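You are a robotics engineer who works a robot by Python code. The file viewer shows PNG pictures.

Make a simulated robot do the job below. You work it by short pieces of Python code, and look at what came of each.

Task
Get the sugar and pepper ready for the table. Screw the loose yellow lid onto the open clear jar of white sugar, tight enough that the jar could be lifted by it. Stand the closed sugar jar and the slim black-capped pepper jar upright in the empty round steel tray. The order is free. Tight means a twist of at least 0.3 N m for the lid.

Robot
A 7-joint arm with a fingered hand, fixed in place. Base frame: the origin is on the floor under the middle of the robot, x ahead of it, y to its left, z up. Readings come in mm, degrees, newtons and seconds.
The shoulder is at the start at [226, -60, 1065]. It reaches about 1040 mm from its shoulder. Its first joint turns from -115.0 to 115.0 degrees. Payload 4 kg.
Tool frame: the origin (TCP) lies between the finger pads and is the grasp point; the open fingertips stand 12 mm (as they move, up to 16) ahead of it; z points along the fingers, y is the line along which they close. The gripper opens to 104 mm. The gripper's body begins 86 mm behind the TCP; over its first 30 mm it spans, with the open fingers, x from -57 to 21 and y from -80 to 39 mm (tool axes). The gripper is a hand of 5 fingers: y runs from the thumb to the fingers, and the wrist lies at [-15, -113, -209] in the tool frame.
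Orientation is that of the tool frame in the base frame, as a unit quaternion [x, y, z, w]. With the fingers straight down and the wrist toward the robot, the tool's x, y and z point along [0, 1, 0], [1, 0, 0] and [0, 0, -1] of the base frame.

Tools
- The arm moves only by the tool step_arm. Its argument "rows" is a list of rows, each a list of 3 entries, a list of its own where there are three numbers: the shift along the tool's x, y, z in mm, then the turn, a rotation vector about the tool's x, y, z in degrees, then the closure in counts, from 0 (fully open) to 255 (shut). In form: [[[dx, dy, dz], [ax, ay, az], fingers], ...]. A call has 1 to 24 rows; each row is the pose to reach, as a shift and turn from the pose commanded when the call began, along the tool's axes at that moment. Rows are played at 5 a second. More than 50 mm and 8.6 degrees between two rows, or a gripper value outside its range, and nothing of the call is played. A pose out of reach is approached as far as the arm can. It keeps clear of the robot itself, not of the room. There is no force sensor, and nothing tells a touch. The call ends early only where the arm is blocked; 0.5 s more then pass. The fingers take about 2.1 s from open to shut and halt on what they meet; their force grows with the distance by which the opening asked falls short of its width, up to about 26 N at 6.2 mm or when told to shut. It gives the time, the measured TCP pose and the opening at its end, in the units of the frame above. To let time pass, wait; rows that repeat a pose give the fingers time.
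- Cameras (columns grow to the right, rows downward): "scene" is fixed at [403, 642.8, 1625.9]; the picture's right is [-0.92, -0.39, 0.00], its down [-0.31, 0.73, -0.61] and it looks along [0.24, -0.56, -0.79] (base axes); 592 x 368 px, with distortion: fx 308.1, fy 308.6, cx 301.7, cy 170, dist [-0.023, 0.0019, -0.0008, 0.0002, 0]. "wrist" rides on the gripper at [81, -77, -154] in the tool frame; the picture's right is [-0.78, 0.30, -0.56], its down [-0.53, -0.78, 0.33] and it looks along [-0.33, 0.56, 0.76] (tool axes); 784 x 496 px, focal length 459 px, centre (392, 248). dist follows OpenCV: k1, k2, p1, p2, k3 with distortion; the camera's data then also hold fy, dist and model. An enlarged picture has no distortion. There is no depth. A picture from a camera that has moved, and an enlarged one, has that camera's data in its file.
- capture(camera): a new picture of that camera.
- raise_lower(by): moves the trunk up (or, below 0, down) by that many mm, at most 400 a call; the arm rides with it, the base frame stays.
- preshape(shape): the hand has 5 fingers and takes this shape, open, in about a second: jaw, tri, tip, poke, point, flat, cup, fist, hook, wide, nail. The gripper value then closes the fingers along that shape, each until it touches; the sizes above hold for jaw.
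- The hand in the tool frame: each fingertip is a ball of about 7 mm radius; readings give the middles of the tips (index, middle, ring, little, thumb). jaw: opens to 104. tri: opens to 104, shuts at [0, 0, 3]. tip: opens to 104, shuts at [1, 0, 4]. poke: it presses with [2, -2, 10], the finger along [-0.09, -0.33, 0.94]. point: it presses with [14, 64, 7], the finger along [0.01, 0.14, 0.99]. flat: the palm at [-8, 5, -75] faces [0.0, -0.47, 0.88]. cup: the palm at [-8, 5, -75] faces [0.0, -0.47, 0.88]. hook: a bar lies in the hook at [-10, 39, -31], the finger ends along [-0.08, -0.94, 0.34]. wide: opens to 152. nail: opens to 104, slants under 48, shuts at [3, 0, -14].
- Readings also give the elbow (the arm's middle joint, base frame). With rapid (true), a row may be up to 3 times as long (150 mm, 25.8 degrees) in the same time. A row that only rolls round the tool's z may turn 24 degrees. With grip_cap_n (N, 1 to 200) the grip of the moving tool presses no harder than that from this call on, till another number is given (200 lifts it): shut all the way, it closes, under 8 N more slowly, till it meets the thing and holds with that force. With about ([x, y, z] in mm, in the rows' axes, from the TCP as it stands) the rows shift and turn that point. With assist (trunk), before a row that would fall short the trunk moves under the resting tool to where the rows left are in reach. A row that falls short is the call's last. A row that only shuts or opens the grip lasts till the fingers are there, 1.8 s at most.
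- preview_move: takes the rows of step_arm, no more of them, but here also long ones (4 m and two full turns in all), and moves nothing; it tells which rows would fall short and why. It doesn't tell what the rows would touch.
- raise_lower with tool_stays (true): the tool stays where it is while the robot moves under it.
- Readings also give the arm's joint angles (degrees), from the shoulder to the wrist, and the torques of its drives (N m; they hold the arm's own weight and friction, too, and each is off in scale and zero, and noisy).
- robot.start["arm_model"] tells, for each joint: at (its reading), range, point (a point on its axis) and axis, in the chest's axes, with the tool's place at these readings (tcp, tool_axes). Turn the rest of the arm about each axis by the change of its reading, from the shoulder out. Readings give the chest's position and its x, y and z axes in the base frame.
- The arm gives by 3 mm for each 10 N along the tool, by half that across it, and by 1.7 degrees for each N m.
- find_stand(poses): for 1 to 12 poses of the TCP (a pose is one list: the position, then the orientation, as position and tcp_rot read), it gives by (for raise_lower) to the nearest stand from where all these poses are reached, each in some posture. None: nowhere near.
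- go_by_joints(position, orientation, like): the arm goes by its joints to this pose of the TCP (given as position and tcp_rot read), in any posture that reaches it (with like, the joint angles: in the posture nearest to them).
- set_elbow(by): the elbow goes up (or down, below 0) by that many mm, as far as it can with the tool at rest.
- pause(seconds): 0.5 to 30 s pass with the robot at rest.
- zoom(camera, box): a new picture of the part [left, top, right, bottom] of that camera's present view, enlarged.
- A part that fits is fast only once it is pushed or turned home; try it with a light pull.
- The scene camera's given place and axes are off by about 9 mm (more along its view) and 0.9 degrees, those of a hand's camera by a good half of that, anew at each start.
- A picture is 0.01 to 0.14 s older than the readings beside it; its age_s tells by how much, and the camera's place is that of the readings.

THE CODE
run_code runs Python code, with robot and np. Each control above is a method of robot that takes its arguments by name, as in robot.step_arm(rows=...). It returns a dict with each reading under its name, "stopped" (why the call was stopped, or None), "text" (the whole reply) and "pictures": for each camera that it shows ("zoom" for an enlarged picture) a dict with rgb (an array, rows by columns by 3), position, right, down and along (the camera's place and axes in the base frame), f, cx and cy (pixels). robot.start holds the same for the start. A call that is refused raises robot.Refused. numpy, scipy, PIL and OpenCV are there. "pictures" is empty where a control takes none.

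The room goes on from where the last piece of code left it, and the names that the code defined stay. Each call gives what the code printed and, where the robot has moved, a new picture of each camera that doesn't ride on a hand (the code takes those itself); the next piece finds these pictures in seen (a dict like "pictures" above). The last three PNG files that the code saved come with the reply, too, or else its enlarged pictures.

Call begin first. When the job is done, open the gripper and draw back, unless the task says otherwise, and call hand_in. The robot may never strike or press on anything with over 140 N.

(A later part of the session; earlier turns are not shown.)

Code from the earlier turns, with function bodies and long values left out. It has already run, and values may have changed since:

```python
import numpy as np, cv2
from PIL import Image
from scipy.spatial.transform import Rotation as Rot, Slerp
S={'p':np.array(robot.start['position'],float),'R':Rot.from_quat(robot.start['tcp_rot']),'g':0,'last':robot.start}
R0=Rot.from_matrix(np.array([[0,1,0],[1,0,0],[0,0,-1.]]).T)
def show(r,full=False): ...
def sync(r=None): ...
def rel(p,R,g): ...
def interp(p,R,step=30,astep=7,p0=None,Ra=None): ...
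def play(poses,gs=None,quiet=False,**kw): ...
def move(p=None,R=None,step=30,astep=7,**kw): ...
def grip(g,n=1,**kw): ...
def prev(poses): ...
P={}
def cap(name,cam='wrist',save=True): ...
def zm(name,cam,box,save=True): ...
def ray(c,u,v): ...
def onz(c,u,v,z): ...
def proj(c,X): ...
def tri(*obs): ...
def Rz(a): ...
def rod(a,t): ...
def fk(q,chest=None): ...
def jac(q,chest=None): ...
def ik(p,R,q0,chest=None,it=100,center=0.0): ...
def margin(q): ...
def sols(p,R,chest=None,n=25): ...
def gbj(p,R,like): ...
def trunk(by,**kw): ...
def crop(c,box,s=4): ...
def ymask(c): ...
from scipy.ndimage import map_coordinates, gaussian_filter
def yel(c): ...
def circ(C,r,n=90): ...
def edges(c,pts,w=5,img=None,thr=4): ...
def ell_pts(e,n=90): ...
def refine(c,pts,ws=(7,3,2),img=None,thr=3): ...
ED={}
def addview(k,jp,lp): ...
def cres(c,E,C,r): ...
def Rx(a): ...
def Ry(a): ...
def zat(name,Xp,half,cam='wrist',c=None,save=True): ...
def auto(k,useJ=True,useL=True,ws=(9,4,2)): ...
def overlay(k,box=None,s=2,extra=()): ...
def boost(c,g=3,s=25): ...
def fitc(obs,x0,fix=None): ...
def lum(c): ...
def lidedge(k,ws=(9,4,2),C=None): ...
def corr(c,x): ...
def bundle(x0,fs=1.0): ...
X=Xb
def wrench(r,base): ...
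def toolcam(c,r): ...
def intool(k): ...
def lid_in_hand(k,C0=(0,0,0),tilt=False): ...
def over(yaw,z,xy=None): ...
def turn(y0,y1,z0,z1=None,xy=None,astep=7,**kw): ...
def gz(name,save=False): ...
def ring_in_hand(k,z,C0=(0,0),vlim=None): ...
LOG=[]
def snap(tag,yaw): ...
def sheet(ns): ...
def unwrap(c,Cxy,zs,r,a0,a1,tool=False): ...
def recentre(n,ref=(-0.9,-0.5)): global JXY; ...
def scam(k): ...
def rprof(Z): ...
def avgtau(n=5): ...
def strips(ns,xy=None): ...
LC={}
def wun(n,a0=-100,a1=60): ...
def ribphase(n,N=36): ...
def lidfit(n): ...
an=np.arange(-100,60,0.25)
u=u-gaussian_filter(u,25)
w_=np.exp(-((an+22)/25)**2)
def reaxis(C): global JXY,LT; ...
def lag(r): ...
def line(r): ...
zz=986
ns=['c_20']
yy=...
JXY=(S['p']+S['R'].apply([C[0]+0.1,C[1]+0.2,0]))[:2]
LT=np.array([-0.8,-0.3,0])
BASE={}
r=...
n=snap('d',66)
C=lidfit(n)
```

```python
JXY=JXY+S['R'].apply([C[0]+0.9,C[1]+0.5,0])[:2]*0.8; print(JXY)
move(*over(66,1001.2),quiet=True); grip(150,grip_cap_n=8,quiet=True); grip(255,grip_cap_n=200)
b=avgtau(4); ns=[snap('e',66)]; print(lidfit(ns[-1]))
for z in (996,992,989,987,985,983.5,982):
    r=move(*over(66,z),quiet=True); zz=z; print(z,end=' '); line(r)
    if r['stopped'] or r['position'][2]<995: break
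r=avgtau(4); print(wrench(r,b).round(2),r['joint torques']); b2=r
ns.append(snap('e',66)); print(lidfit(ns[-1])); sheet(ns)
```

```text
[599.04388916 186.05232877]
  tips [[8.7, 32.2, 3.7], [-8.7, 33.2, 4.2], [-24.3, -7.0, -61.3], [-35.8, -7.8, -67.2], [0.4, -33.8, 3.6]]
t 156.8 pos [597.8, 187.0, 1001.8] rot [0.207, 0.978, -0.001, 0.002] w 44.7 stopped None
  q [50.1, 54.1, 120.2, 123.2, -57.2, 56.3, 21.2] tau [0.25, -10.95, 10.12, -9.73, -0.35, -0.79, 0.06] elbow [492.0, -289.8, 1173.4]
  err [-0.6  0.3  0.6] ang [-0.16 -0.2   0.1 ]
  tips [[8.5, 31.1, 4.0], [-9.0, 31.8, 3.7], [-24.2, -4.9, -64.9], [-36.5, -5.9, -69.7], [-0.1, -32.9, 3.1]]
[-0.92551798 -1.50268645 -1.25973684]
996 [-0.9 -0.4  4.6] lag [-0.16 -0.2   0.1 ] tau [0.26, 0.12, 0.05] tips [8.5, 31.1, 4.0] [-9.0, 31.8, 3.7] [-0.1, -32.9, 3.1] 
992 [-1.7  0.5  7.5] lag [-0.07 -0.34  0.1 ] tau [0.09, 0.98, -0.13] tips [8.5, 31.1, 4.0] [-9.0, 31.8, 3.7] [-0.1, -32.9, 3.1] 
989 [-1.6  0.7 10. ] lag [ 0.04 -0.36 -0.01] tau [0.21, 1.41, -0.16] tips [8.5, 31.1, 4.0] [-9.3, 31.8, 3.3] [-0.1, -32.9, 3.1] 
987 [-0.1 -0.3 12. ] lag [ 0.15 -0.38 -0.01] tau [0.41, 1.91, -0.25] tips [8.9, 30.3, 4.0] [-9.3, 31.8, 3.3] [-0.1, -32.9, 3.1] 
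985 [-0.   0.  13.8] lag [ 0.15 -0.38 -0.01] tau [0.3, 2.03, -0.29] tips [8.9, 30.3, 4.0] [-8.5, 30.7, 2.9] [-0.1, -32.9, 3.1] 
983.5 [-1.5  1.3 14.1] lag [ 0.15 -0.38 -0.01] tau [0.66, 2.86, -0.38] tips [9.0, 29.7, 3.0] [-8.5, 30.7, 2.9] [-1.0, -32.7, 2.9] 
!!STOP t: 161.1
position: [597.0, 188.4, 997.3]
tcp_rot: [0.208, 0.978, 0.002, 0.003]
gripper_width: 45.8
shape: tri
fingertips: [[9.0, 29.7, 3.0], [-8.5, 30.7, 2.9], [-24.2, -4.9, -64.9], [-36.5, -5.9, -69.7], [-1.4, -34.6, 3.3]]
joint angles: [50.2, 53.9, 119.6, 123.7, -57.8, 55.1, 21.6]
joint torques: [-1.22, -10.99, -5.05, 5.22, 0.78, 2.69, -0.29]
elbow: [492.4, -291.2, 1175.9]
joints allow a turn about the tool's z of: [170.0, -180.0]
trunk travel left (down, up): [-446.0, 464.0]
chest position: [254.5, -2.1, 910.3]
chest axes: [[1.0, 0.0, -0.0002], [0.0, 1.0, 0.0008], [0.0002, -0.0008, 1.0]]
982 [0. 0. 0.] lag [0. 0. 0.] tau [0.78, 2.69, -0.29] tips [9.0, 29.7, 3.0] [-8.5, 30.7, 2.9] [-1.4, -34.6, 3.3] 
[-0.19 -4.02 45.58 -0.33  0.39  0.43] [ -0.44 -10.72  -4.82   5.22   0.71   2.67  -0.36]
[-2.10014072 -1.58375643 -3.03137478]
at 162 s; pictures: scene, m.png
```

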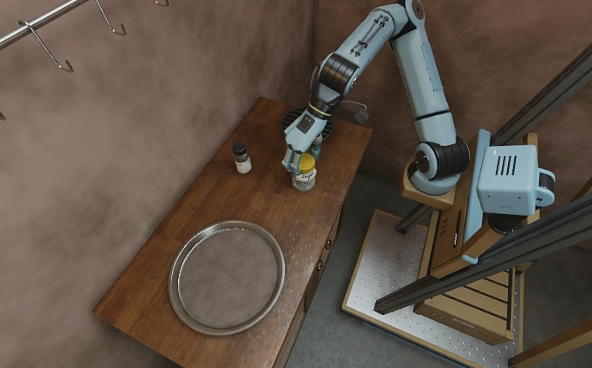

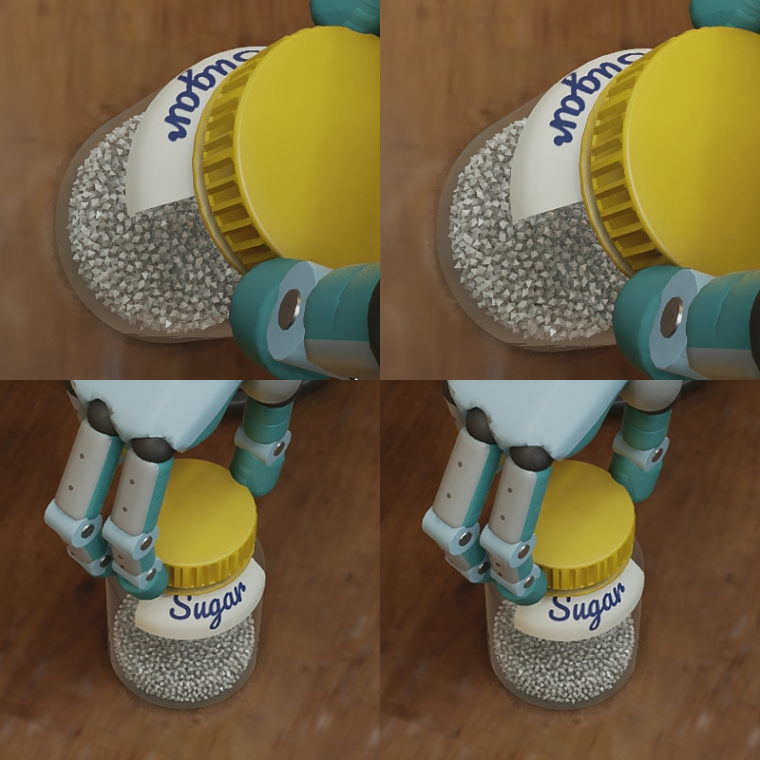

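```python
ERRMAX=22
def play(poses,gs=None,quiet=False,**kw):
    if gs is None: gs=[S['g']]*len(poses)
    for i in range(0,len(poses),24):
        ch=poses[i:i+24]; g=gs[i:i+24]
        r=robot.step_arm(rows=[rel(p,R,gg) for (p,R),gg in zip(ch,g)],**kw)
        S['last']=r; S['p'],S['R']=np.array(ch[-1][0],float),ch[-1][1]; S['g']=g[-1]
        err=np.linalg.norm(np.array(r['position'])-S['p'])
        if r['stopped'] or err>ERRMAX or 'out of reach' in r['text']:
            print('!!STOP',r['text']); sync(r); r['stopped']=r['stopped'] or 'own check'; return r
    if not quiet: show(r); print('  err',np.round(np.array(r['position'])-S['p'],1),'ang',lag(r).round(2))
    return r
S['p'],S['R']=over(66,982); line(S['last'])
reaxis([-3.0,-1.0]); zz=982; TW=[]
for y in (63,60,57,54,51,48,45,42):
    r=move(*over(y,zz),quiet=True); yy=y; print(y,end=' '); line(r); TW.append((lag(r)[2],r['joint torques'][6]))
    if r['stopped'] or r['fingertips'][4][0]<-10 or r['position'][2]<993.5: break
r=avgtau(4); print(r['joint torques'],wrench(r,b).round(2))
ns.append(snap('e',yy)); print(lidfit(ns[-1]))
Image.fromarray(np.vstack([wun(n) for n in ns])).resize((1280,1200)).save('m2.png'); sheet(ns)
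```

```text
[-1.4  1.7 15.3] lag [ 0.15 -0.38 -0.01] tau [0.71, 2.65, -0.31] tips [9.0, 29.7, 3.0] [-8.5, 30.7, 2.9] [-1.4, -34.6, 3.3] 
63 [-1.7  1.8 15.5] lag [ 0.06 -0.25  0.07] tau [0.5, 3.11, -0.32] tips [9.2, 29.4, 3.0] [-8.5, 30.7, 2.9] [-2.7, -33.9, 1.9] 
60 [-2.4  2.1 15.4] lag [ 0.08 -0.14  0.45] tau [0.3, 3.05, -0.27] tips [9.2, 29.4, 3.0] [-8.8, 31.0, 3.3] [-3.6, -34.0, 2.2] 
57 [-2.6  2.5 14.1] lag [ 0.01 -0.36  0.48] tau [0.15, 3.42, -0.21] tips [9.7, 28.1, 3.3] [-7.3, 31.6, 2.8] [-5.5, -32.2, 2.0] 
54 [-1.5  3.5 13.7] lag [ 0.11 -0.4   0.47] tau [0.29, 3.2, -0.12] tips [9.7, 28.1, 3.3] [-7.9, 31.4, 2.4] [-5.5, -32.2, 2.0] 
51 [-1.2  3.6 13.6] lag [ 0.17 -0.55  0.57] tau [0.7, 3.01, -0.16] tips [9.7, 28.1, 3.3] [-8.1, 32.9, 3.5] [-6.5, -32.8, 2.4] 
48 [-1.3  3.5 15.6] lag [ 0.52 -0.57  0.67] tau [0.93, 2.93, -0.11] tips [9.7, 28.1, 3.3] [-8.1, 32.9, 3.5] [-7.9, -32.8, 2.3] 
45 [-1.2  3.6 15.4] lag [ 0.4  -0.54  0.69] tau [1.28, 2.85, -0.08] tips [9.7, 28.1, 3.3] [-8.1, 32.9, 3.5] [-7.9, -32.8, 2.3] 
42 [-0.8  2.1 13.8] lag [ 0.43 -0.44  0.71] tau [1.17, 3.02, -0.11] tips [9.7, 28.1, 3.3] [-8.1, 32.9, 3.5] [-7.9, -32.8, 2.3] 
[ 2.56 -8.36 -5.4   4.22  1.39  3.09 -0.16] [-13.54   4.69  41.97  -1.14  -2.96  -2.1 ]
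[-5.19608891 -1.06415666 -4.47334136]
at 169 s; pictures: scene, m2.png, m.png
```

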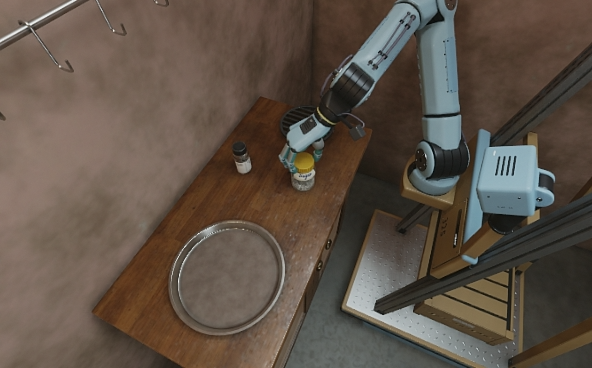

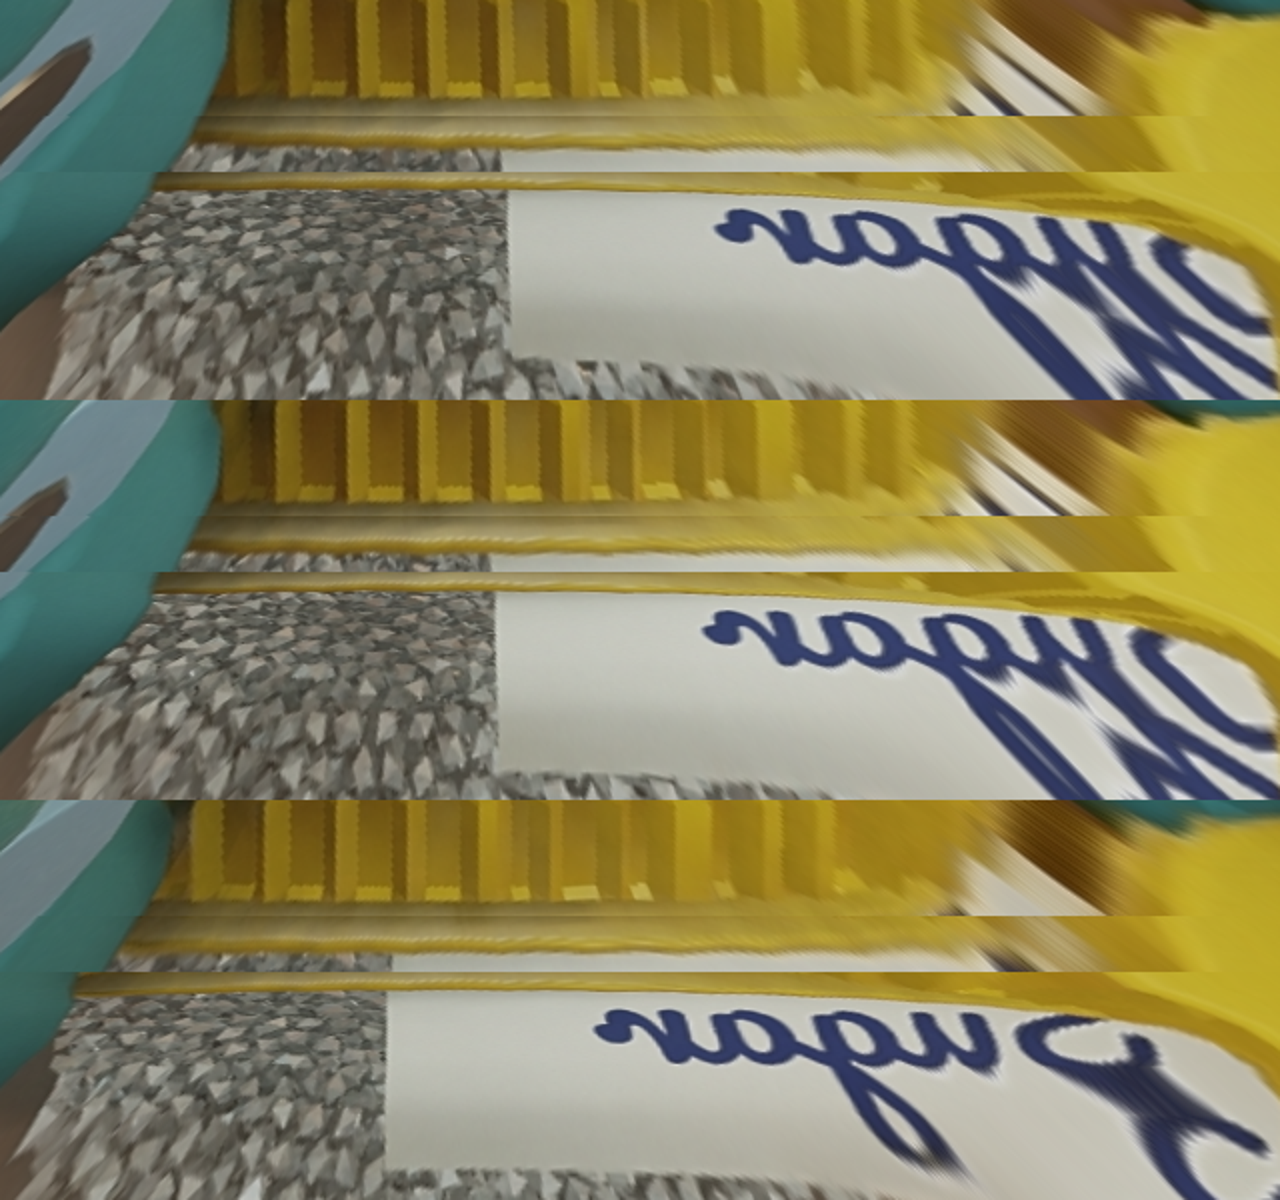

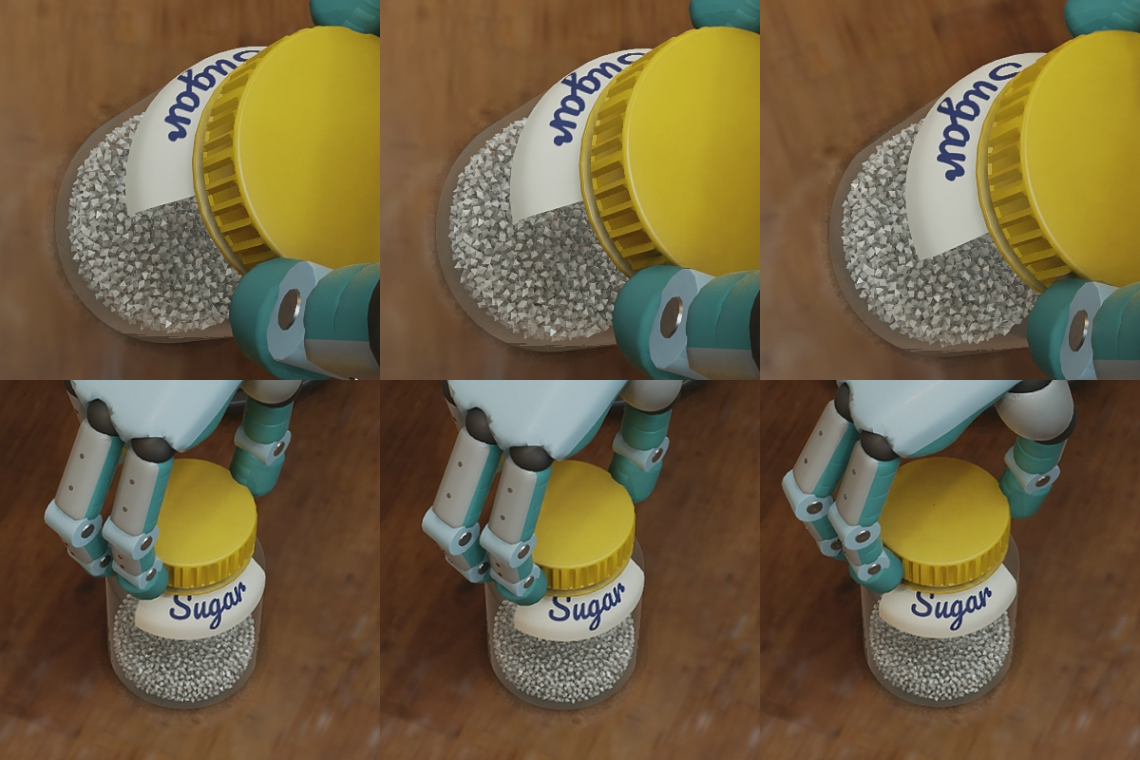

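```python
play([over(42,986),over(42.5,991),over(43,996),over(44,998)],quiet=True); line(S['last'])
grip(60,quiet=True)
n=snap('f',44); C=lidfit(n); print(C)
JXY=(S['p']+S['R'].apply([C[0]+0.1,C[1]+0.2,0]))[:2]; LT=np.array([-0.8,-0.3,0]); print(JXY,'lid top',S['p'][2]-C[2])
move(*over(44,1001.5),quiet=True); turn(44,60,1001.5,quiet=True); n=snap('f',60); C=lidfit(n); print(C)
JXY=JXY+S['R'].apply([C[0]+0.9,C[1]+0.5,0])[:2]*0.6
move(*over(60,1001.2),quiet=True); grip(150,grip_cap_n=8,quiet=True); grip(255,grip_cap_n=200)
b=avgtau(4); ns=[snap('f',60)]; print(lidfit(ns[-1]))
for z in (994,989,985,983,981.5,980):
    r=move(*over(60,z),quiet=True); zz=z; print(z,end=' '); line(r)
    if r['stopped'] or r['position'][2]<995: break
r=avgtau(4); print(wrench(r,b).round(2),r['joint torques']); b2=r
ns.append(snap('f',60)); print(lidfit(ns[-1])); sheet(ns)
```

```text
[-1.9  0.   1. ] lag [-0.09 -0.21 -0.05] tau [-0.47, -0.48, -0.02] tips [8.4, 29.1, 4.2] [-9.0, 31.7, 2.5] [-4.4, -33.2, 2.5] 
  tips [[8.3, 46.8, 3.9], [-8.6, 48.0, 4.5], [-25.0, -7.3, -55.7], [-36.3, -8.4, -62.3], [-0.6, -47.5, 2.9]]
[-3.57539934 -2.22929233 -3.09902137]
[600.35880271 183.46104613] lid top 1001.0990213697021
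[-1.01847023 -1.1716482   0.59378719]
  tips [[9.0, 30.3, 4.6], [-9.1, 30.9, 3.8], [-25.4, -6.8, -61.2], [-36.2, -6.9, -67.1], [0.2, -35.1, 3.0]]
t 176.3 pos [599.1, 183.2, 1001.5] rot [0.26, 0.966, 0.001, 0.002] w 43.3 stopped None
  q [52.7, 50.8, 120.4, 124.3, -58.4, 54.4, 27.5] tau [0.41, -10.46, 10.12, -10.73, -0.44, -0.85, 0.08] elbow [472.0, -289.5, 1193.4]
  err [-0.6 -0.5  0.3] ang [ 0.05 -0.25 -0.13]
  tips [[9.2, 28.6, 4.3], [-10.4, 31.3, 5.0], [-25.7, -5.2, -65.0], [-36.5, -5.3, -70.3], [0.3, -34.9, 2.9]]
[-2.59591732 -0.77606516  2.01014106]
994 [-0.3  0.1  5.7] lag [ 0.13 -0.39 -0.16] tau [-0.66, 0.74, -0.09] tips [9.0, 28.2, 4.0] [-10.2, 30.3, 4.1] [0.3, -34.9, 2.9] 
989 [-1.   0.4  9.4] lag [ 0.21 -0.53 -0.16] tau [-0.08, 1.45, -0.15] tips [9.0, 28.2, 4.0] [-9.3, 29.7, 3.6] [0.1, -34.7, 3.0] 
985 [-1.2  1.1 13.4] lag [ 0.46 -0.48 -0.13] tau [0.34, 2.35, -0.3] tips [9.0, 28.2, 4.0] [-9.3, 29.7, 3.6] [0.1, -34.7, 3.0] 
983 [-1.1  1.3 15. ] lag [ 0.46 -0.48 -0.13] tau [0.47, 2.76, -0.34] tips [9.0, 28.2, 4.0] [-9.1, 29.2, 3.6] [0.1, -34.7, 3.0] 
981.5 [-0.8  1.4 16.8] lag [ 0.46 -0.48 -0.13] tau [0.7, 2.94, -0.34] tips [9.0, 26.7, 4.9] [-9.1, 29.2, 3.6] [0.1, -34.7, 3.0] 
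980 [-0.7  1.6 18. ] lag [ 0.57 -0.51 -0.13] tau [0.7, 3.07, -0.36] tips [9.0, 26.7, 4.9] [-9.1, 29.2, 3.6] [0.1, -34.7, 3.0] 
[-2.49 -3.77 50.82 -0.15  0.31  0.43] [  0.44 -10.05  -6.93   6.73   0.91   3.25  -0.44]
[-2.14299585 -3.32261415 -2.94072871]
at 182 s; pictures: scene, m.png
```

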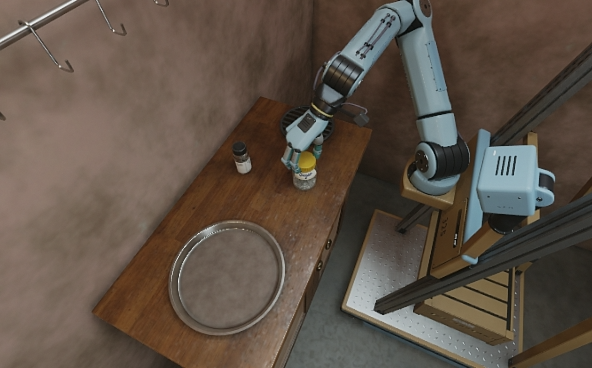

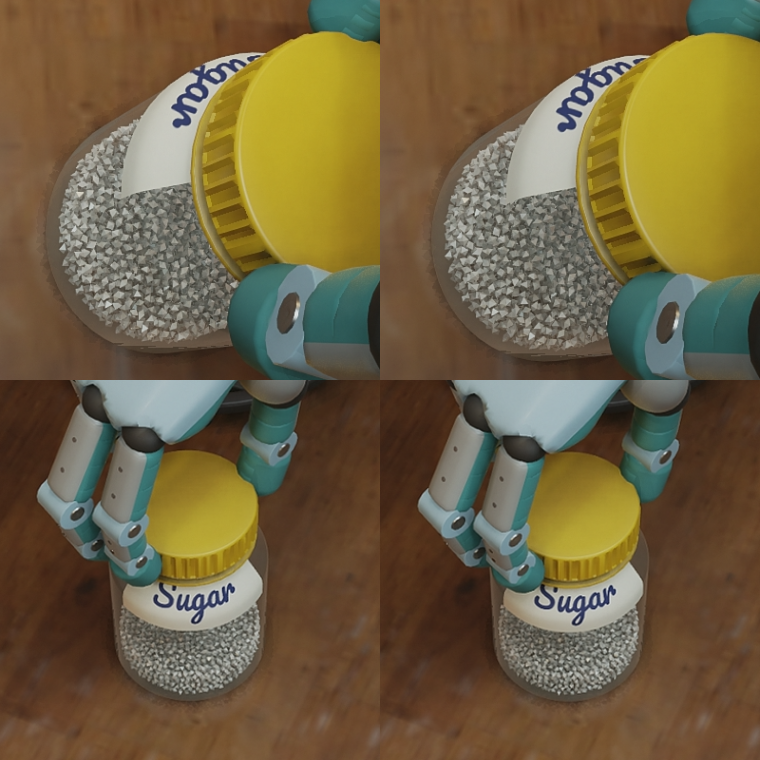

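```python
reaxis([-1.8,-3.0]); TW2=[]
for y,lx in ((57,-2.8),(54,-3.8),(51,-4.7),(48,-5.3),(45,-5.6),(42,-5.8),(39,-5.8),(36,-5.8),(33,-5.8)):
    LT=np.array([lx,-3.0,0]); r=move(*over(y,zz),quiet=True); yy=y; print(y,end=' '); line(r); TW2.append((lag(r)[2],r['joint torques'][6]))
    if r['stopped'] or r['fingertips'][4][0]<-11.5 or r['position'][2]<993.5: break
r=avgtau(4); print(r['joint torques'],wrench(r,b).round(2))
ns.append(snap('f',yy)); print(lidfit(ns[-1]))
Image.fromarray(np.vstack([wun(n) for n in ns[1:]])).resize((1280,800)).save('m2.png'); sheet(ns)
```

```text
57 [-0.   2.2 16.9] lag [ 0.23 -0.43  0.59] tau [1.07, 3.03, -0.3] tips [9.7, 26.5, 3.6] [-9.1, 29.2, 3.6] [-1.5, -35.4, 2.3] 
54 [ 0.4  1.  17.1] lag [ 0.15 -0.65  0.36] tau [1.24, 3.14, -0.24] tips [9.7, 26.5, 3.6] [-9.1, 29.2, 3.6] [-4.0, -35.3, 2.3] 
51 [-0.7  2.4 16.1] lag [ 0.24 -0.69  0.83] tau [1.71, 2.69, -0.04] tips [9.7, 26.5, 3.6] [-9.1, 29.2, 3.6] [-6.8, -35.7, 2.9] 
48 [-1.5  1.2 16.1] lag [ 0.33 -0.74  0.53] tau [1.61, 2.78, -0.02] tips [8.7, 25.1, 2.6] [-8.7, 30.2, 3.1] [-9.1, -36.3, 1.7] 
45 [-1.6  1.4 15.9] lag [ 0.2  -0.7   0.84] tau [1.82, 2.65, 0.06] tips [8.7, 25.1, 2.6] [-8.7, 30.2, 3.1] [-10.0, -35.4, 1.5] 
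42 [-1.4  1.1 15.8] lag [ 0.24 -0.86  0.97] tau [1.84, 2.88, -0.01] tips [10.7, 24.6, 3.4] [-8.7, 30.2, 3.1] [-10.0, -35.4, 1.5] 
39 [ 0.2  1.7 16.3] lag [ 0.11 -0.56  0.69] tau [1.84, 2.78, -0.04] tips [10.7, 24.6, 3.4] [-8.7, 30.2, 3.1] [-10.6, -35.7, 1.4] 
36 [-0.7  2.4 16.1] lag [ 0.25 -0.77  0.77] tau [2.18, 2.86, -0.03] tips [10.7, 24.6, 3.4] [-8.7, 30.2, 3.1] [-10.6, -35.7, 1.4] 
33 [-0.9  2.3 15.9] lag [ 0.39 -0.73  0.69] tau [2.5, 2.68, 0.06] tips [10.7, 24.6, 3.4] [-8.7, 30.2, 3.1] [-10.6, -35.7, 1.4] 
[ 1.33 -7.74 -5.94  7.15  2.69  2.75 -0.02] [-15.09   2.52  46.78  -0.84  -4.49  -2.68]
[-6.55988585 -3.30895266 -4.90144752]
at 189 s; pictures: scene, m2.png, m.png
```

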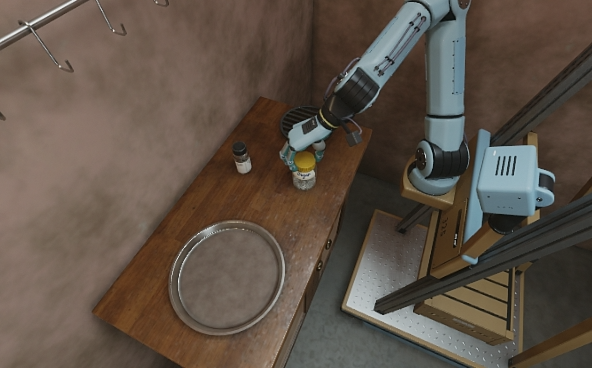

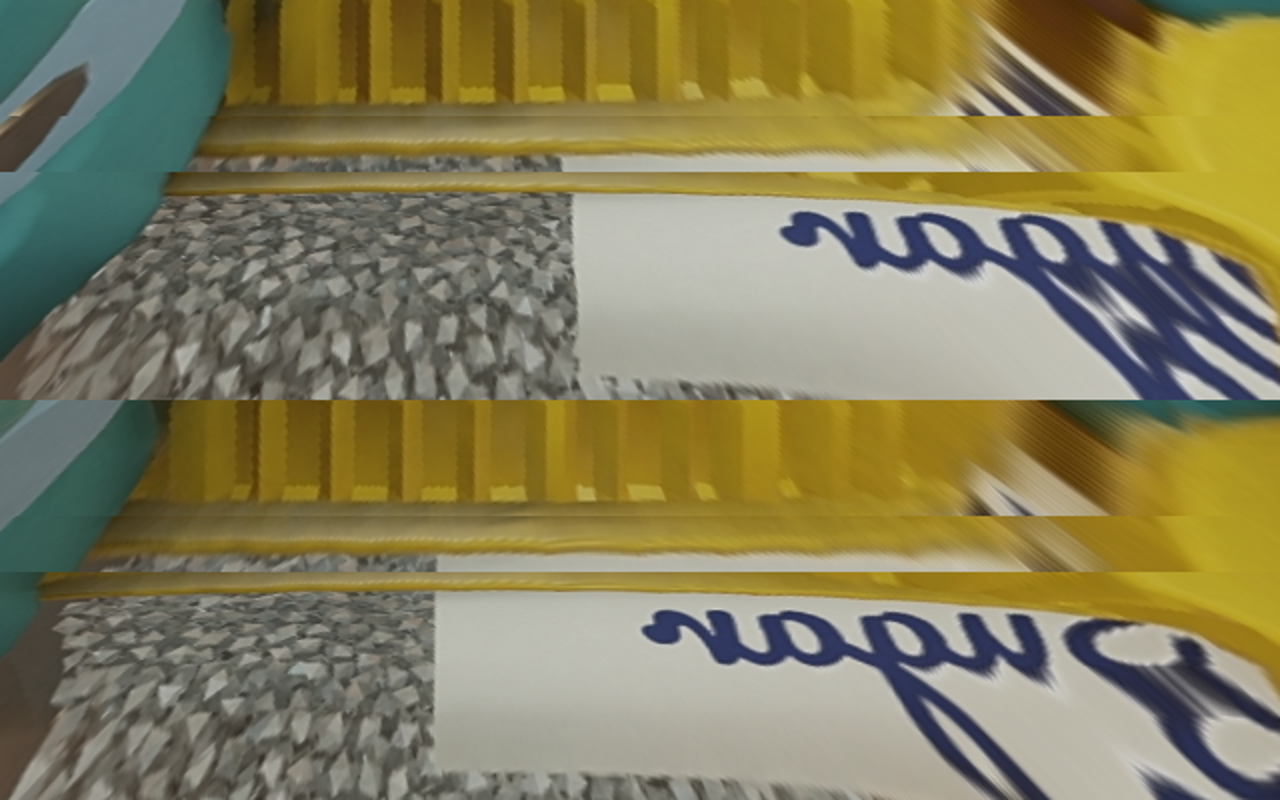

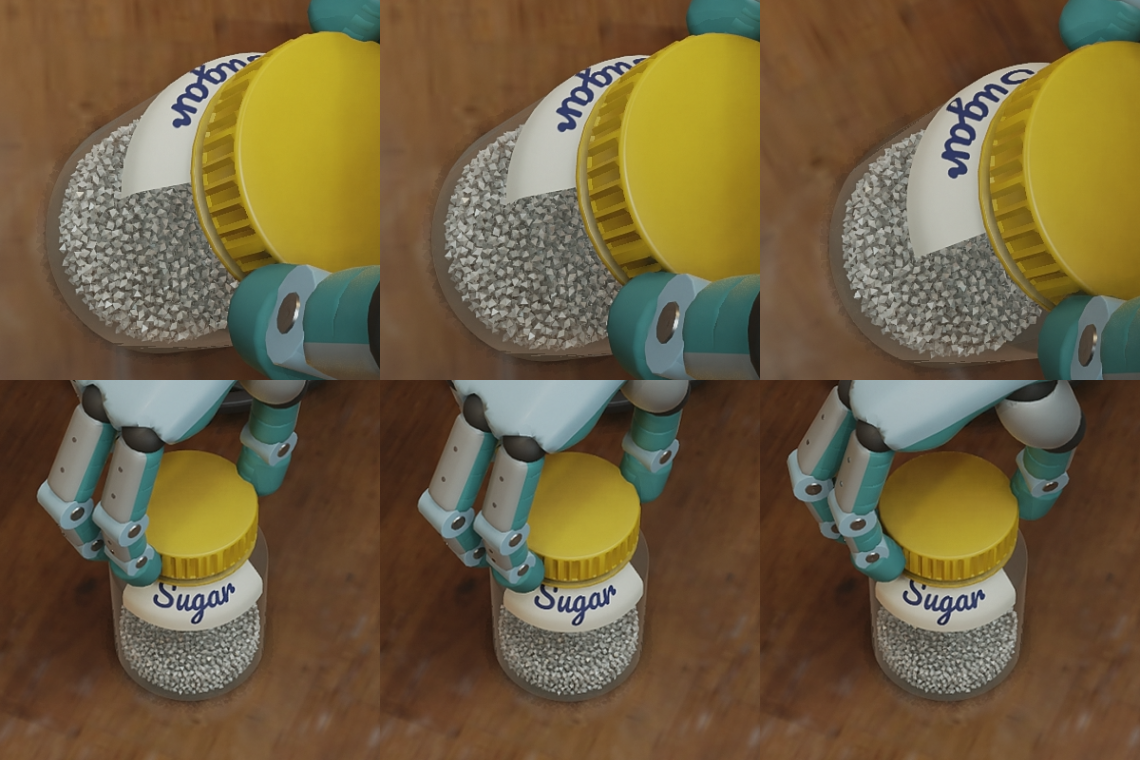

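```python
for y,z,lx in ((33,985,-5.8),(33.5,990,-5.8),(35,995,-5.0),(37,997.5,-4.5)):
    LT=np.array([lx,-3.0,0]); r=move(*over(y,z),quiet=True)
line(r)
grip(40,quiet=True); n=snap('g',37); print(lidfit(n))
move(S['p']+[0,0,25],step=10); move(S['p']+[0,0,60])
ERRMAX=12
print(prev([([640,330,1110],Rz(60)*R0),([700,440,1110],Rz(75)*R0)]))
move([640,330,1110],Rz(60)*R0); cap('t1')
move([700,440,1110],Rz(75)*R0); cap('t2')
```

```text
[0.5 1.4 0.4] lag [-0.05 -0.36  0.02] tau [-0.49, -0.25, -0.06] tips [8.9, 25.8, 3.8] [-8.9, 29.9, 3.8] [-6.1, -35.2, 2.0] 
  tips [[9.6, 51.2, 4.2], [-9.0, 51.4, 4.4], [-25.4, -7.2, -56.1], [-36.9, -7.9, -61.8], [0.6, -52.3, 3.0]]
[-4.35282598 -3.99898759 -3.73573258]
t 194.4 pos [598.7, 185.3, 1023.2] rot [0.446, 0.895, 0.0, 0.002] w 87.0 stopped None
  q [59.3, 38.9, 124.2, 124.3, -60.3, 55.1, 51.0] tau [0.53, -7.12, 7.57, -12.23, -0.58, -0.44, 0.07] elbow [408.1, -258.0, 1254.8]
  err [-0.7 -0.3  0.7] ang [-0.1  -0.21  0.02]
t 195.3 pos [599.6, 184.9, 1083.9] rot [0.446, 0.895, 0.0, 0.002] w 87.0 stopped None
  q [59.1, 38.8, 128.5, 116.3, -55.2, 62.5, 45.6] tau [-0.11, -7.92, 7.53, -11.55, -0.61, -0.52, 0.06] elbow [408.2, -255.6, 1257.8]
  err [ 0.2 -0.7  1.4] ang [-0.1  -0.21  0.02]
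every row is in reach
fingertips at the last pose, as now bent (base frame): [[704.0, 492.0, 1105.0], [722.0, 487.0, 1105.0], [722.0, 427.0, 1165.0], [733.0, 423.0, 1171.0], [686.0, 390.0, 1106.0]]
t 197.1 pos [639.9, 329.8, 1109.6] rot [0.259, 0.966, -0.003, -0.001] w 87.0 stopped None
  q [24.7, 39.3, 105.7, 93.9, -51.3, 62.6, 22.6] tau [0.44, -11.04, 9.33, -10.43, -0.28, -0.76, 0.09] elbow [506.9, -132.1, 1245.9]
  err [-0.1 -0.2 -0.4] ang [-0.3   0.2  -0.02]
t 198.7 pos [698.3, 440.5, 1108.8] rot [0.129, 0.992, -0.006, 0.001] w 87.0 stopped None
  q [-2.2, 49.7, 93.8, 67.8, -54.0, 70.6, 1.9] tau [0.13, -17.05, 10.0, -7.66, 0.12, -0.98, -0.01] elbow [574.0, -6.9, 1188.2]
  err [-1.7  0.5 -1.2] ang [-0.7  -0.02  0.18]
at 199 s; pictures: scene, t1.png, t2.png
```

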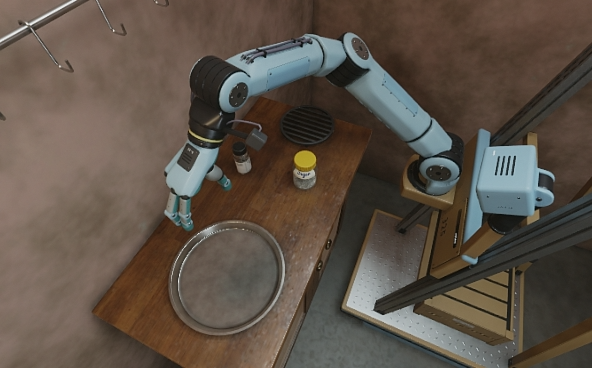

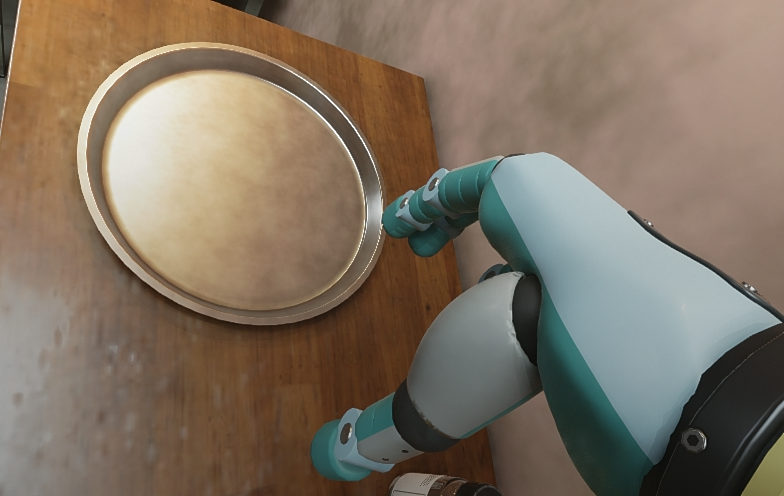

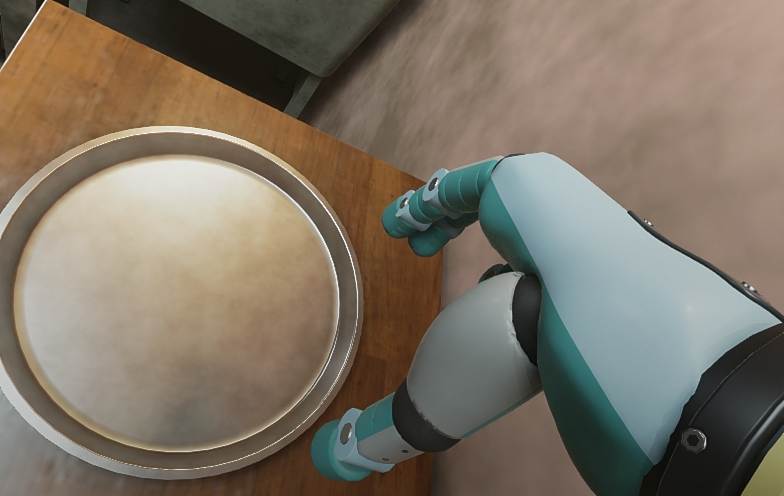

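```python
rim1=[(78,160),(100,88),(150,52),(205,42),(270,56),(340,105),(378,175),(372,265),(330,307),(260,324),(180,305),(110,246),(85,200)]
rim2=[(170,126),(100,136),(40,170),(250,144),(320,195),(355,262),(362,320),(345,380),(290,443),(230,472),(170,479),(100,468),(40,434),(0,388)]
fl1=[(104,165),(125,105),(165,77),(215,70),(280,88),(335,130),(366,205),(350,262),(310,298),(255,308),(190,290),(125,232)]
fl2=[(170,156),(100,168),(45,212),(15,290),(30,370),(80,424),(170,450),(250,434),(310,385),(338,305),(318,225),(250,172)]
print('rim',fitc([('t1',rim1),('t2',rim2)],[655,500,925,130])); print('floor',fitc([('t1',fl1),('t2',fl2)],[655,500,903,110]))
move([600,185,1090],Rz(90)*R0); move([600,185,1040]); cap('w14')
k='w14'; ED[k,'L2']=refine(P[k],proj(corr(P[k],X),circ([602,182,1001.3],28.7)),(9,4,2),img=lum(P[k]),thr=5)
E=ED.pop((k,'L2')); print(fitc([(k,E)],[602,182,1001,28.7],{2:1001.3}))
Image.fromarray(overlay(k,s=1,extra=[circ([602,182,1001.3],28.7)])).save('w14.png')
```

```text
rim (array([657.3, 498.8, 918.1, 134.2]), np.float64(3.4))
floor (array([657.7, 498.5, 903.7, 117.3]), np.float64(3.9))
t 201.2 pos [600.2, 183.5, 1089.8] rot [-0.001, 1.0, -0.002, 0.0] w 87.0 stopped None
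  q [40.8, 59.4, 125.6, 106.2, -43.7, 73.3, -6.9] tau [0.28, -13.48, 10.12, -8.0, 0.34, -0.77, 0.07] elbow [543.6, -265.6, 1147.2]
  err [ 0.2 -1.5 -0.2] ang [-0.23  0.    0.11]
t 202.1 pos [600.0, 185.8, 1039.6] rot [-0.001, 1.0, -0.003, -0.001] w 87.0 stopped None
  q [42.0, 61.9, 122.5, 112.3, -46.6, 68.6, -6.2] tau [0.54, -13.18, 11.2, -7.85, 0.07, -0.93, -0.02] elbow [548.2, -276.0, 1125.6]
  err [ 0.   0.8 -0.4] ang [-0.34  0.11  0.11]
(array([ 599.5,  177. , 1001.3,   28.4]), np.float64(0.2))
at 202 s; pictures: scene, w14.png
```

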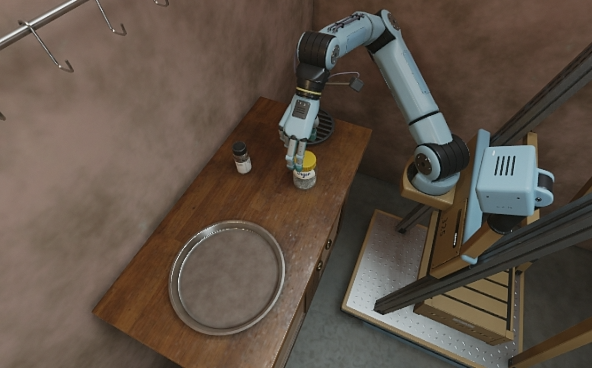

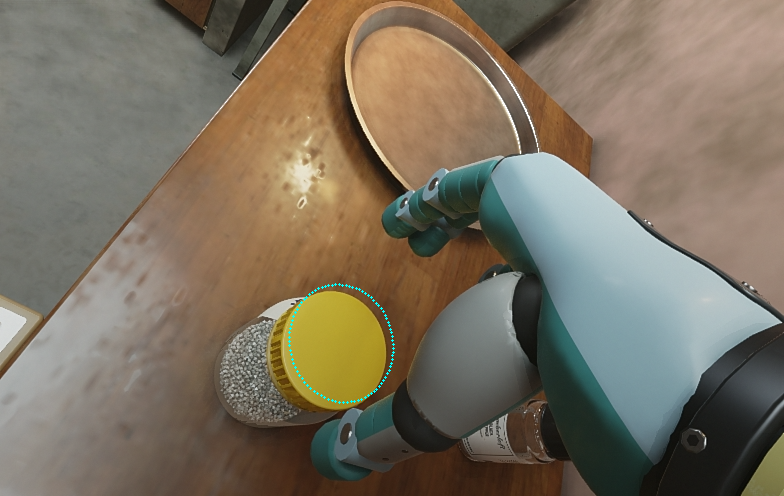

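```python
JXY=np.array([599.7,177.5]); LT=np.array([-0.8,-0.8,0])
move(*over(90,1015),step=15); move(*over(90,998.5),step=8); n=snap('h',90); print(lidfit(n))
grip(150,grip_cap_n=8,quiet=True); b=grip(255,grip_cap_n=200); ns=[snap('h',90)]; print(lidfit(ns[-1]))
r=move(*over(90,1008),step=4); robot.pause(seconds=1.5); ns.append(snap('h',90)); print(lidfit(ns[-1])); sheet(ns)
```

```text
t 202.9 pos [598.5, 177.3, 1015.5] rot [-0.001, 1.0, -0.003, -0.001] w 87.0 stopped None
  q [43.7, 63.4, 121.2, 116.0, -47.8, 66.3, -6.1] tau [0.79, -12.58, 11.28, -7.8, 0.06, -0.97, 0.1] elbow [545.2, -291.7, 1119.5]
  err [-0.4 -1.   0.5] ang [-0.34  0.11  0.11]
t 203.8 pos [597.9, 175.9, 999.2] rot [-0.001, 1.0, -0.003, -0.001] w 87.0 stopped None
  q [44.1, 64.1, 120.0, 117.8, -48.9, 64.7, -6.1] tau [0.54, -12.62, 11.17, -7.51, 0.08, -0.93, 0.01] elbow [544.3, -297.6, 1116.4]
  err [-1.  -2.4  0.7] ang [-0.34  0.11  0.11]
[-0.63769786  0.30574545 -3.10506644]
  tips [[8.5, 32.7, 4.0], [-9.2, 34.2, 4.0], [-25.4, -6.2, -60.6], [-35.7, -7.2, -66.6], [-0.1, -32.6, 2.6]]
t 206.2 pos [598.0, 175.8, 999.2] rot [-0.001, 1.0, -0.003, -0.001] w 45.4 stopped None
  q [44.2, 64.1, 120.0, 117.8, -48.9, 64.7, -6.1] tau [0.21, -13.13, 11.9, -7.88, 0.12, -0.92, 0.1] elbow [544.3, -297.6, 1116.4]
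  err [-0.9 -2.5  0.7] ang [-0.34  0.11  0.11]
  tips [[9.0, 32.1, 4.6], [-7.9, 32.4, 3.5], [-25.1, -4.9, -64.7], [-37.3, -4.9, -69.8], [0.5, -31.5, 2.9]]
[-0.18231736 -0.56915888 -2.92306265]
t 207.2 pos [597.8, 178.2, 1007.9] rot [-0.001, 1.0, -0.003, -0.001] w 45.1 stopped None
  q [43.7, 63.9, 120.7, 116.9, -48.6, 65.7, -5.9] tau [-0.25, -13.7, 11.52, -8.67, 0.31, -0.88, 0.13] elbow [546.6, -288.3, 1115.1]
  err [-1.1 -0.1 -0.1] ang [-0.34  0.11  0.11]
[-0.35903976 -0.4326252  -2.6134471 ]
at 209 s; pictures: scene, m.png
```

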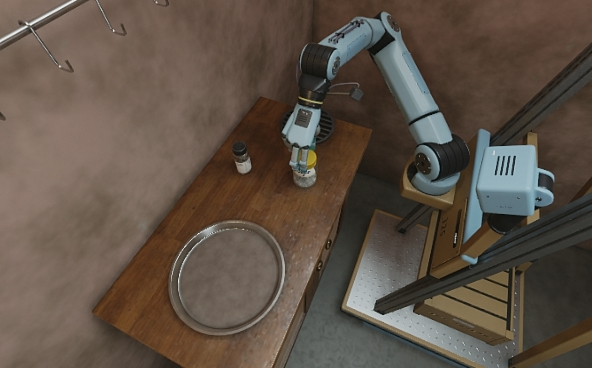

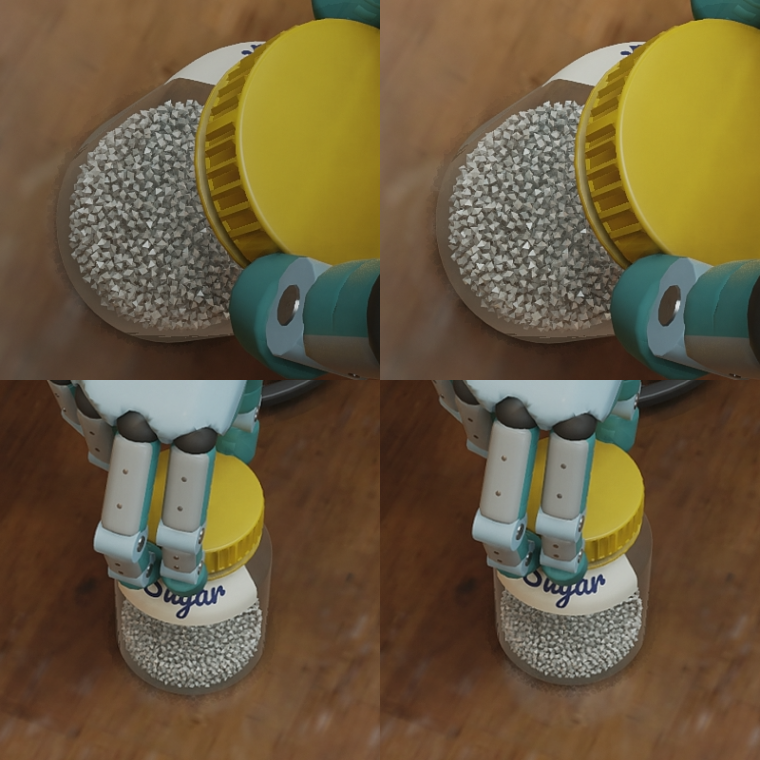

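```python
R9=Rz(90)*R0
print(prev([([599,178,1052],R9),([613,503,1052],R9),([613,503,998],R9)]))
move([599,178,1052],R9,step=12); r=move([613,503,1052],R9,step=20)
if not r['stopped']:
    move([613,503,1015],step=10); move([613,503,1010]); b=move([613,503,1007],quiet=True); b=avgtau(3)
    for z in (1005,1003.5,1002,1000.5,999,997.5):
        r=move([613,503,z],quiet=True); r=avgtau(2); W=wrench(r,b); print(z,r['position'],W.round(1))
        if W[2]>3.5: break
cap('w15'); zm('s','scene',[160,190,300,340])
```

```text
every row is in reach
fingertips at the last pose, as now bent (base frame): [[604.0, 535.0, 993.0], [622.0, 536.0, 993.0], [638.0, 498.0, 1062.0], [650.0, 498.0, 1067.0], [613.0, 471.0, 994.0]]
t 209.9 pos [598.9, 177.3, 1053.7] rot [-0.001, 1.0, -0.003, -0.001] w 44.7 stopped None
  q [42.8, 61.6, 124.0, 111.5, -45.4, 70.0, -6.6] tau [-0.09, -13.54, 11.36, -8.59, 0.45, -0.86, 0.12] elbow [543.2, -283.2, 1133.2]
  err [-0.1 -0.7  1.7] ang [-0.34  0.11  0.11]
t 213.8 pos [612.6, 504.2, 1051.3] rot [-0.001, 1.0, -0.003, -0.001] w 44.8 stopped None
  q [-8.3, 53.5, 93.5, 75.3, -53.7, 64.8, -1.9] tau [0.38, -18.24, 12.31, -7.53, 0.01, -1.02, 0.1] elbow [583.6, 28.0, 1163.1]
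  err [-0.4  1.2 -0.7] ang [-0.34  0.11  0.11]
t 215.1 pos [612.5, 504.3, 1014.8] rot [-0.001, 1.0, -0.003, -0.001] w 44.4 stopped None
  q [-6.8, 55.1, 92.3, 80.2, -55.6, 60.8, -0.1] tau [0.63, -17.47, 12.41, -7.38, 0.11, -1.01, 0.11] elbow [594.5, 23.1, 1154.8]
  err [-0.5  1.3 -0.2] ang [-0.34  0.11  0.11]
t 215.8 pos [613.1, 503.3, 1008.2] rot [-0.001, 1.0, -0.003, -0.001] w 44.5 stopped None
  q [-6.6, 55.3, 91.9, 80.8, -55.8, 60.1, 0.1] tau [0.88, -17.18, 12.65, -7.75, -0.01, -1.03, 0.23] elbow [594.4, 21.4, 1153.9]
  err [ 0.1  0.3 -1.8] ang [-0.34  0.11  0.11]
1005 [613.2, 503.5, 1004.5] [-0.2 -0.5 -0.9  0.2 -0.1 -0.1]
1003.5 [613.8, 503.5, 1002.2] [ 0.5  0.7  2.6 -0.1  0.4  0.3]
1002 [613.5, 503.5, 1001.9] [1.  0.2 4.5 0.1 0.7 0.6]
at 221 s; pictures: scene, w15.png, s.png
```

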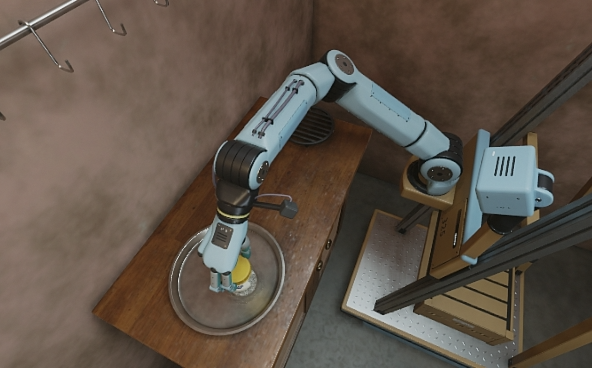

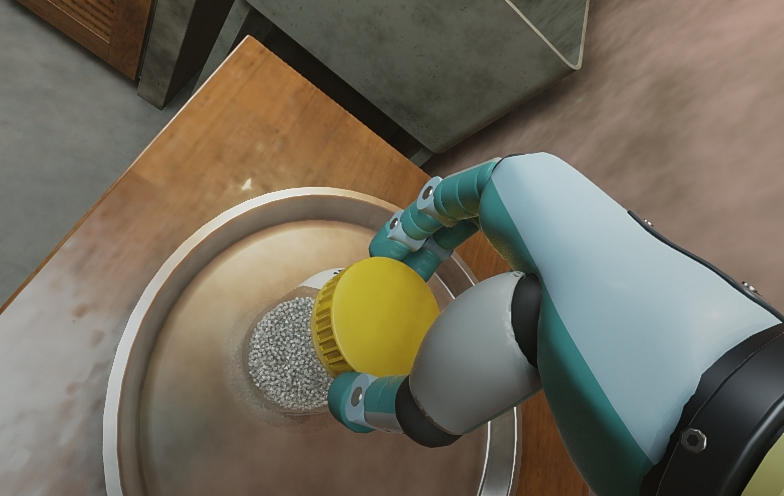

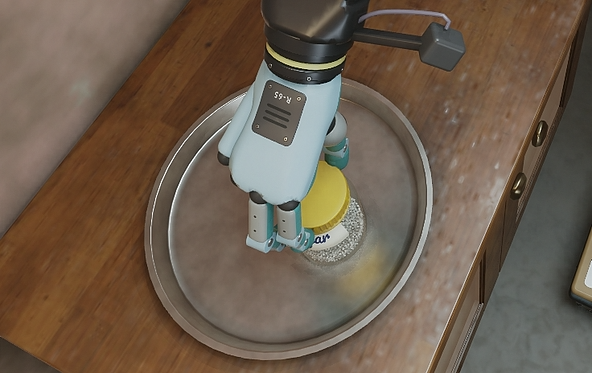

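```python
move([613,503,1001.5],quiet=True); grip(50,quiet=True)
move([613,503,1030],step=10); move([613,503,1085]); zm('s','scene',[160,190,300,340])
Rp=Rz(70)*R0
print(prev([([765,211,1085],Rp),([775,211,990],Rp)]))
move([760,211,1085],Rp); c=cap('p3'); zat('pz3',[775,211,960],70,c=corr(c,X))
move([775,211,1050],Rp); c=cap('p4',save=False); zat('pz4',[775,211,975],70,c=corr(c,X))
```

```text
tips [[8.2, 48.4, 3.8], [-8.6, 48.8, 4.5], [-24.9, -7.1, -55.8], [-36.7, -8.5, -61.8], [0.5, -50.1, 2.7]]
t 224.5 pos [611.0, 502.3, 1028.5] rot [-0.001, 1.0, -0.003, -0.001] w 83.7 stopped None
  q [-7.2, 54.4, 92.9, 78.6, -54.8, 62.3, -0.7] tau [-0.33, -17.67, 11.78, -7.6, 0.2, -0.76, 0.11] elbow [591.5, 21.8, 1159.4]
  err [-2.  -0.7 -1.5] ang [-0.34  0.11  0.11]
t 225.4 pos [611.9, 503.3, 1083.3] rot [-0.001, 1.0, -0.003, -0.001] w 83.7 stopped None
  q [-9.8, 52.2, 94.7, 70.7, -52.7, 68.6, -3.1] tau [-0.38, -17.72, 10.78, -7.43, 0.18, -0.74, 0.06] elbow [577.8, 35.9, 1173.0]
  err [-1.1  0.3 -1.7] ang [-0.34  0.11  0.11]
every row is in reach
fingertips at the last pose, as now bent (base frame): [[784.0, 259.0, 986.0], [799.0, 254.0, 986.0], [796.0, 196.0, 1045.0], [807.0, 190.0, 1052.0], [758.0, 164.0, 987.0]]
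t 228.1 pos [760.0, 211.0, 1085.7] rot [0.172, 0.985, -0.001, 0.001] w 83.7 stopped None
  q [32.9, 53.6, 107.5, 87.2, -49.9, 68.8, -5.1] tau [0.59, -15.36, 11.46, -8.1, 0.1, -0.74, -0.02] elbow [555.4, -212.0, 1172.0]
  err [0.  0.  0.7] ang [-0.13 -0.09  0.19]
t 229.0 pos [775.3, 210.6, 1050.5] rot [0.171, 0.985, -0.002, 0.001] w 83.7 stopped None
  q [32.6, 56.3, 105.0, 89.2, -52.4, 66.1, -5.5] tau [-0.08, -15.46, 12.06, -7.47, 0.06, -0.97, 0.04] elbow [568.8, -213.3, 1154.5]
  err [ 0.3 -0.4  0.5] ang [-0.25 -0.07  0.3 ]
at 229 s; pictures: scene, p3.png, pz3.png, pz4.png
```

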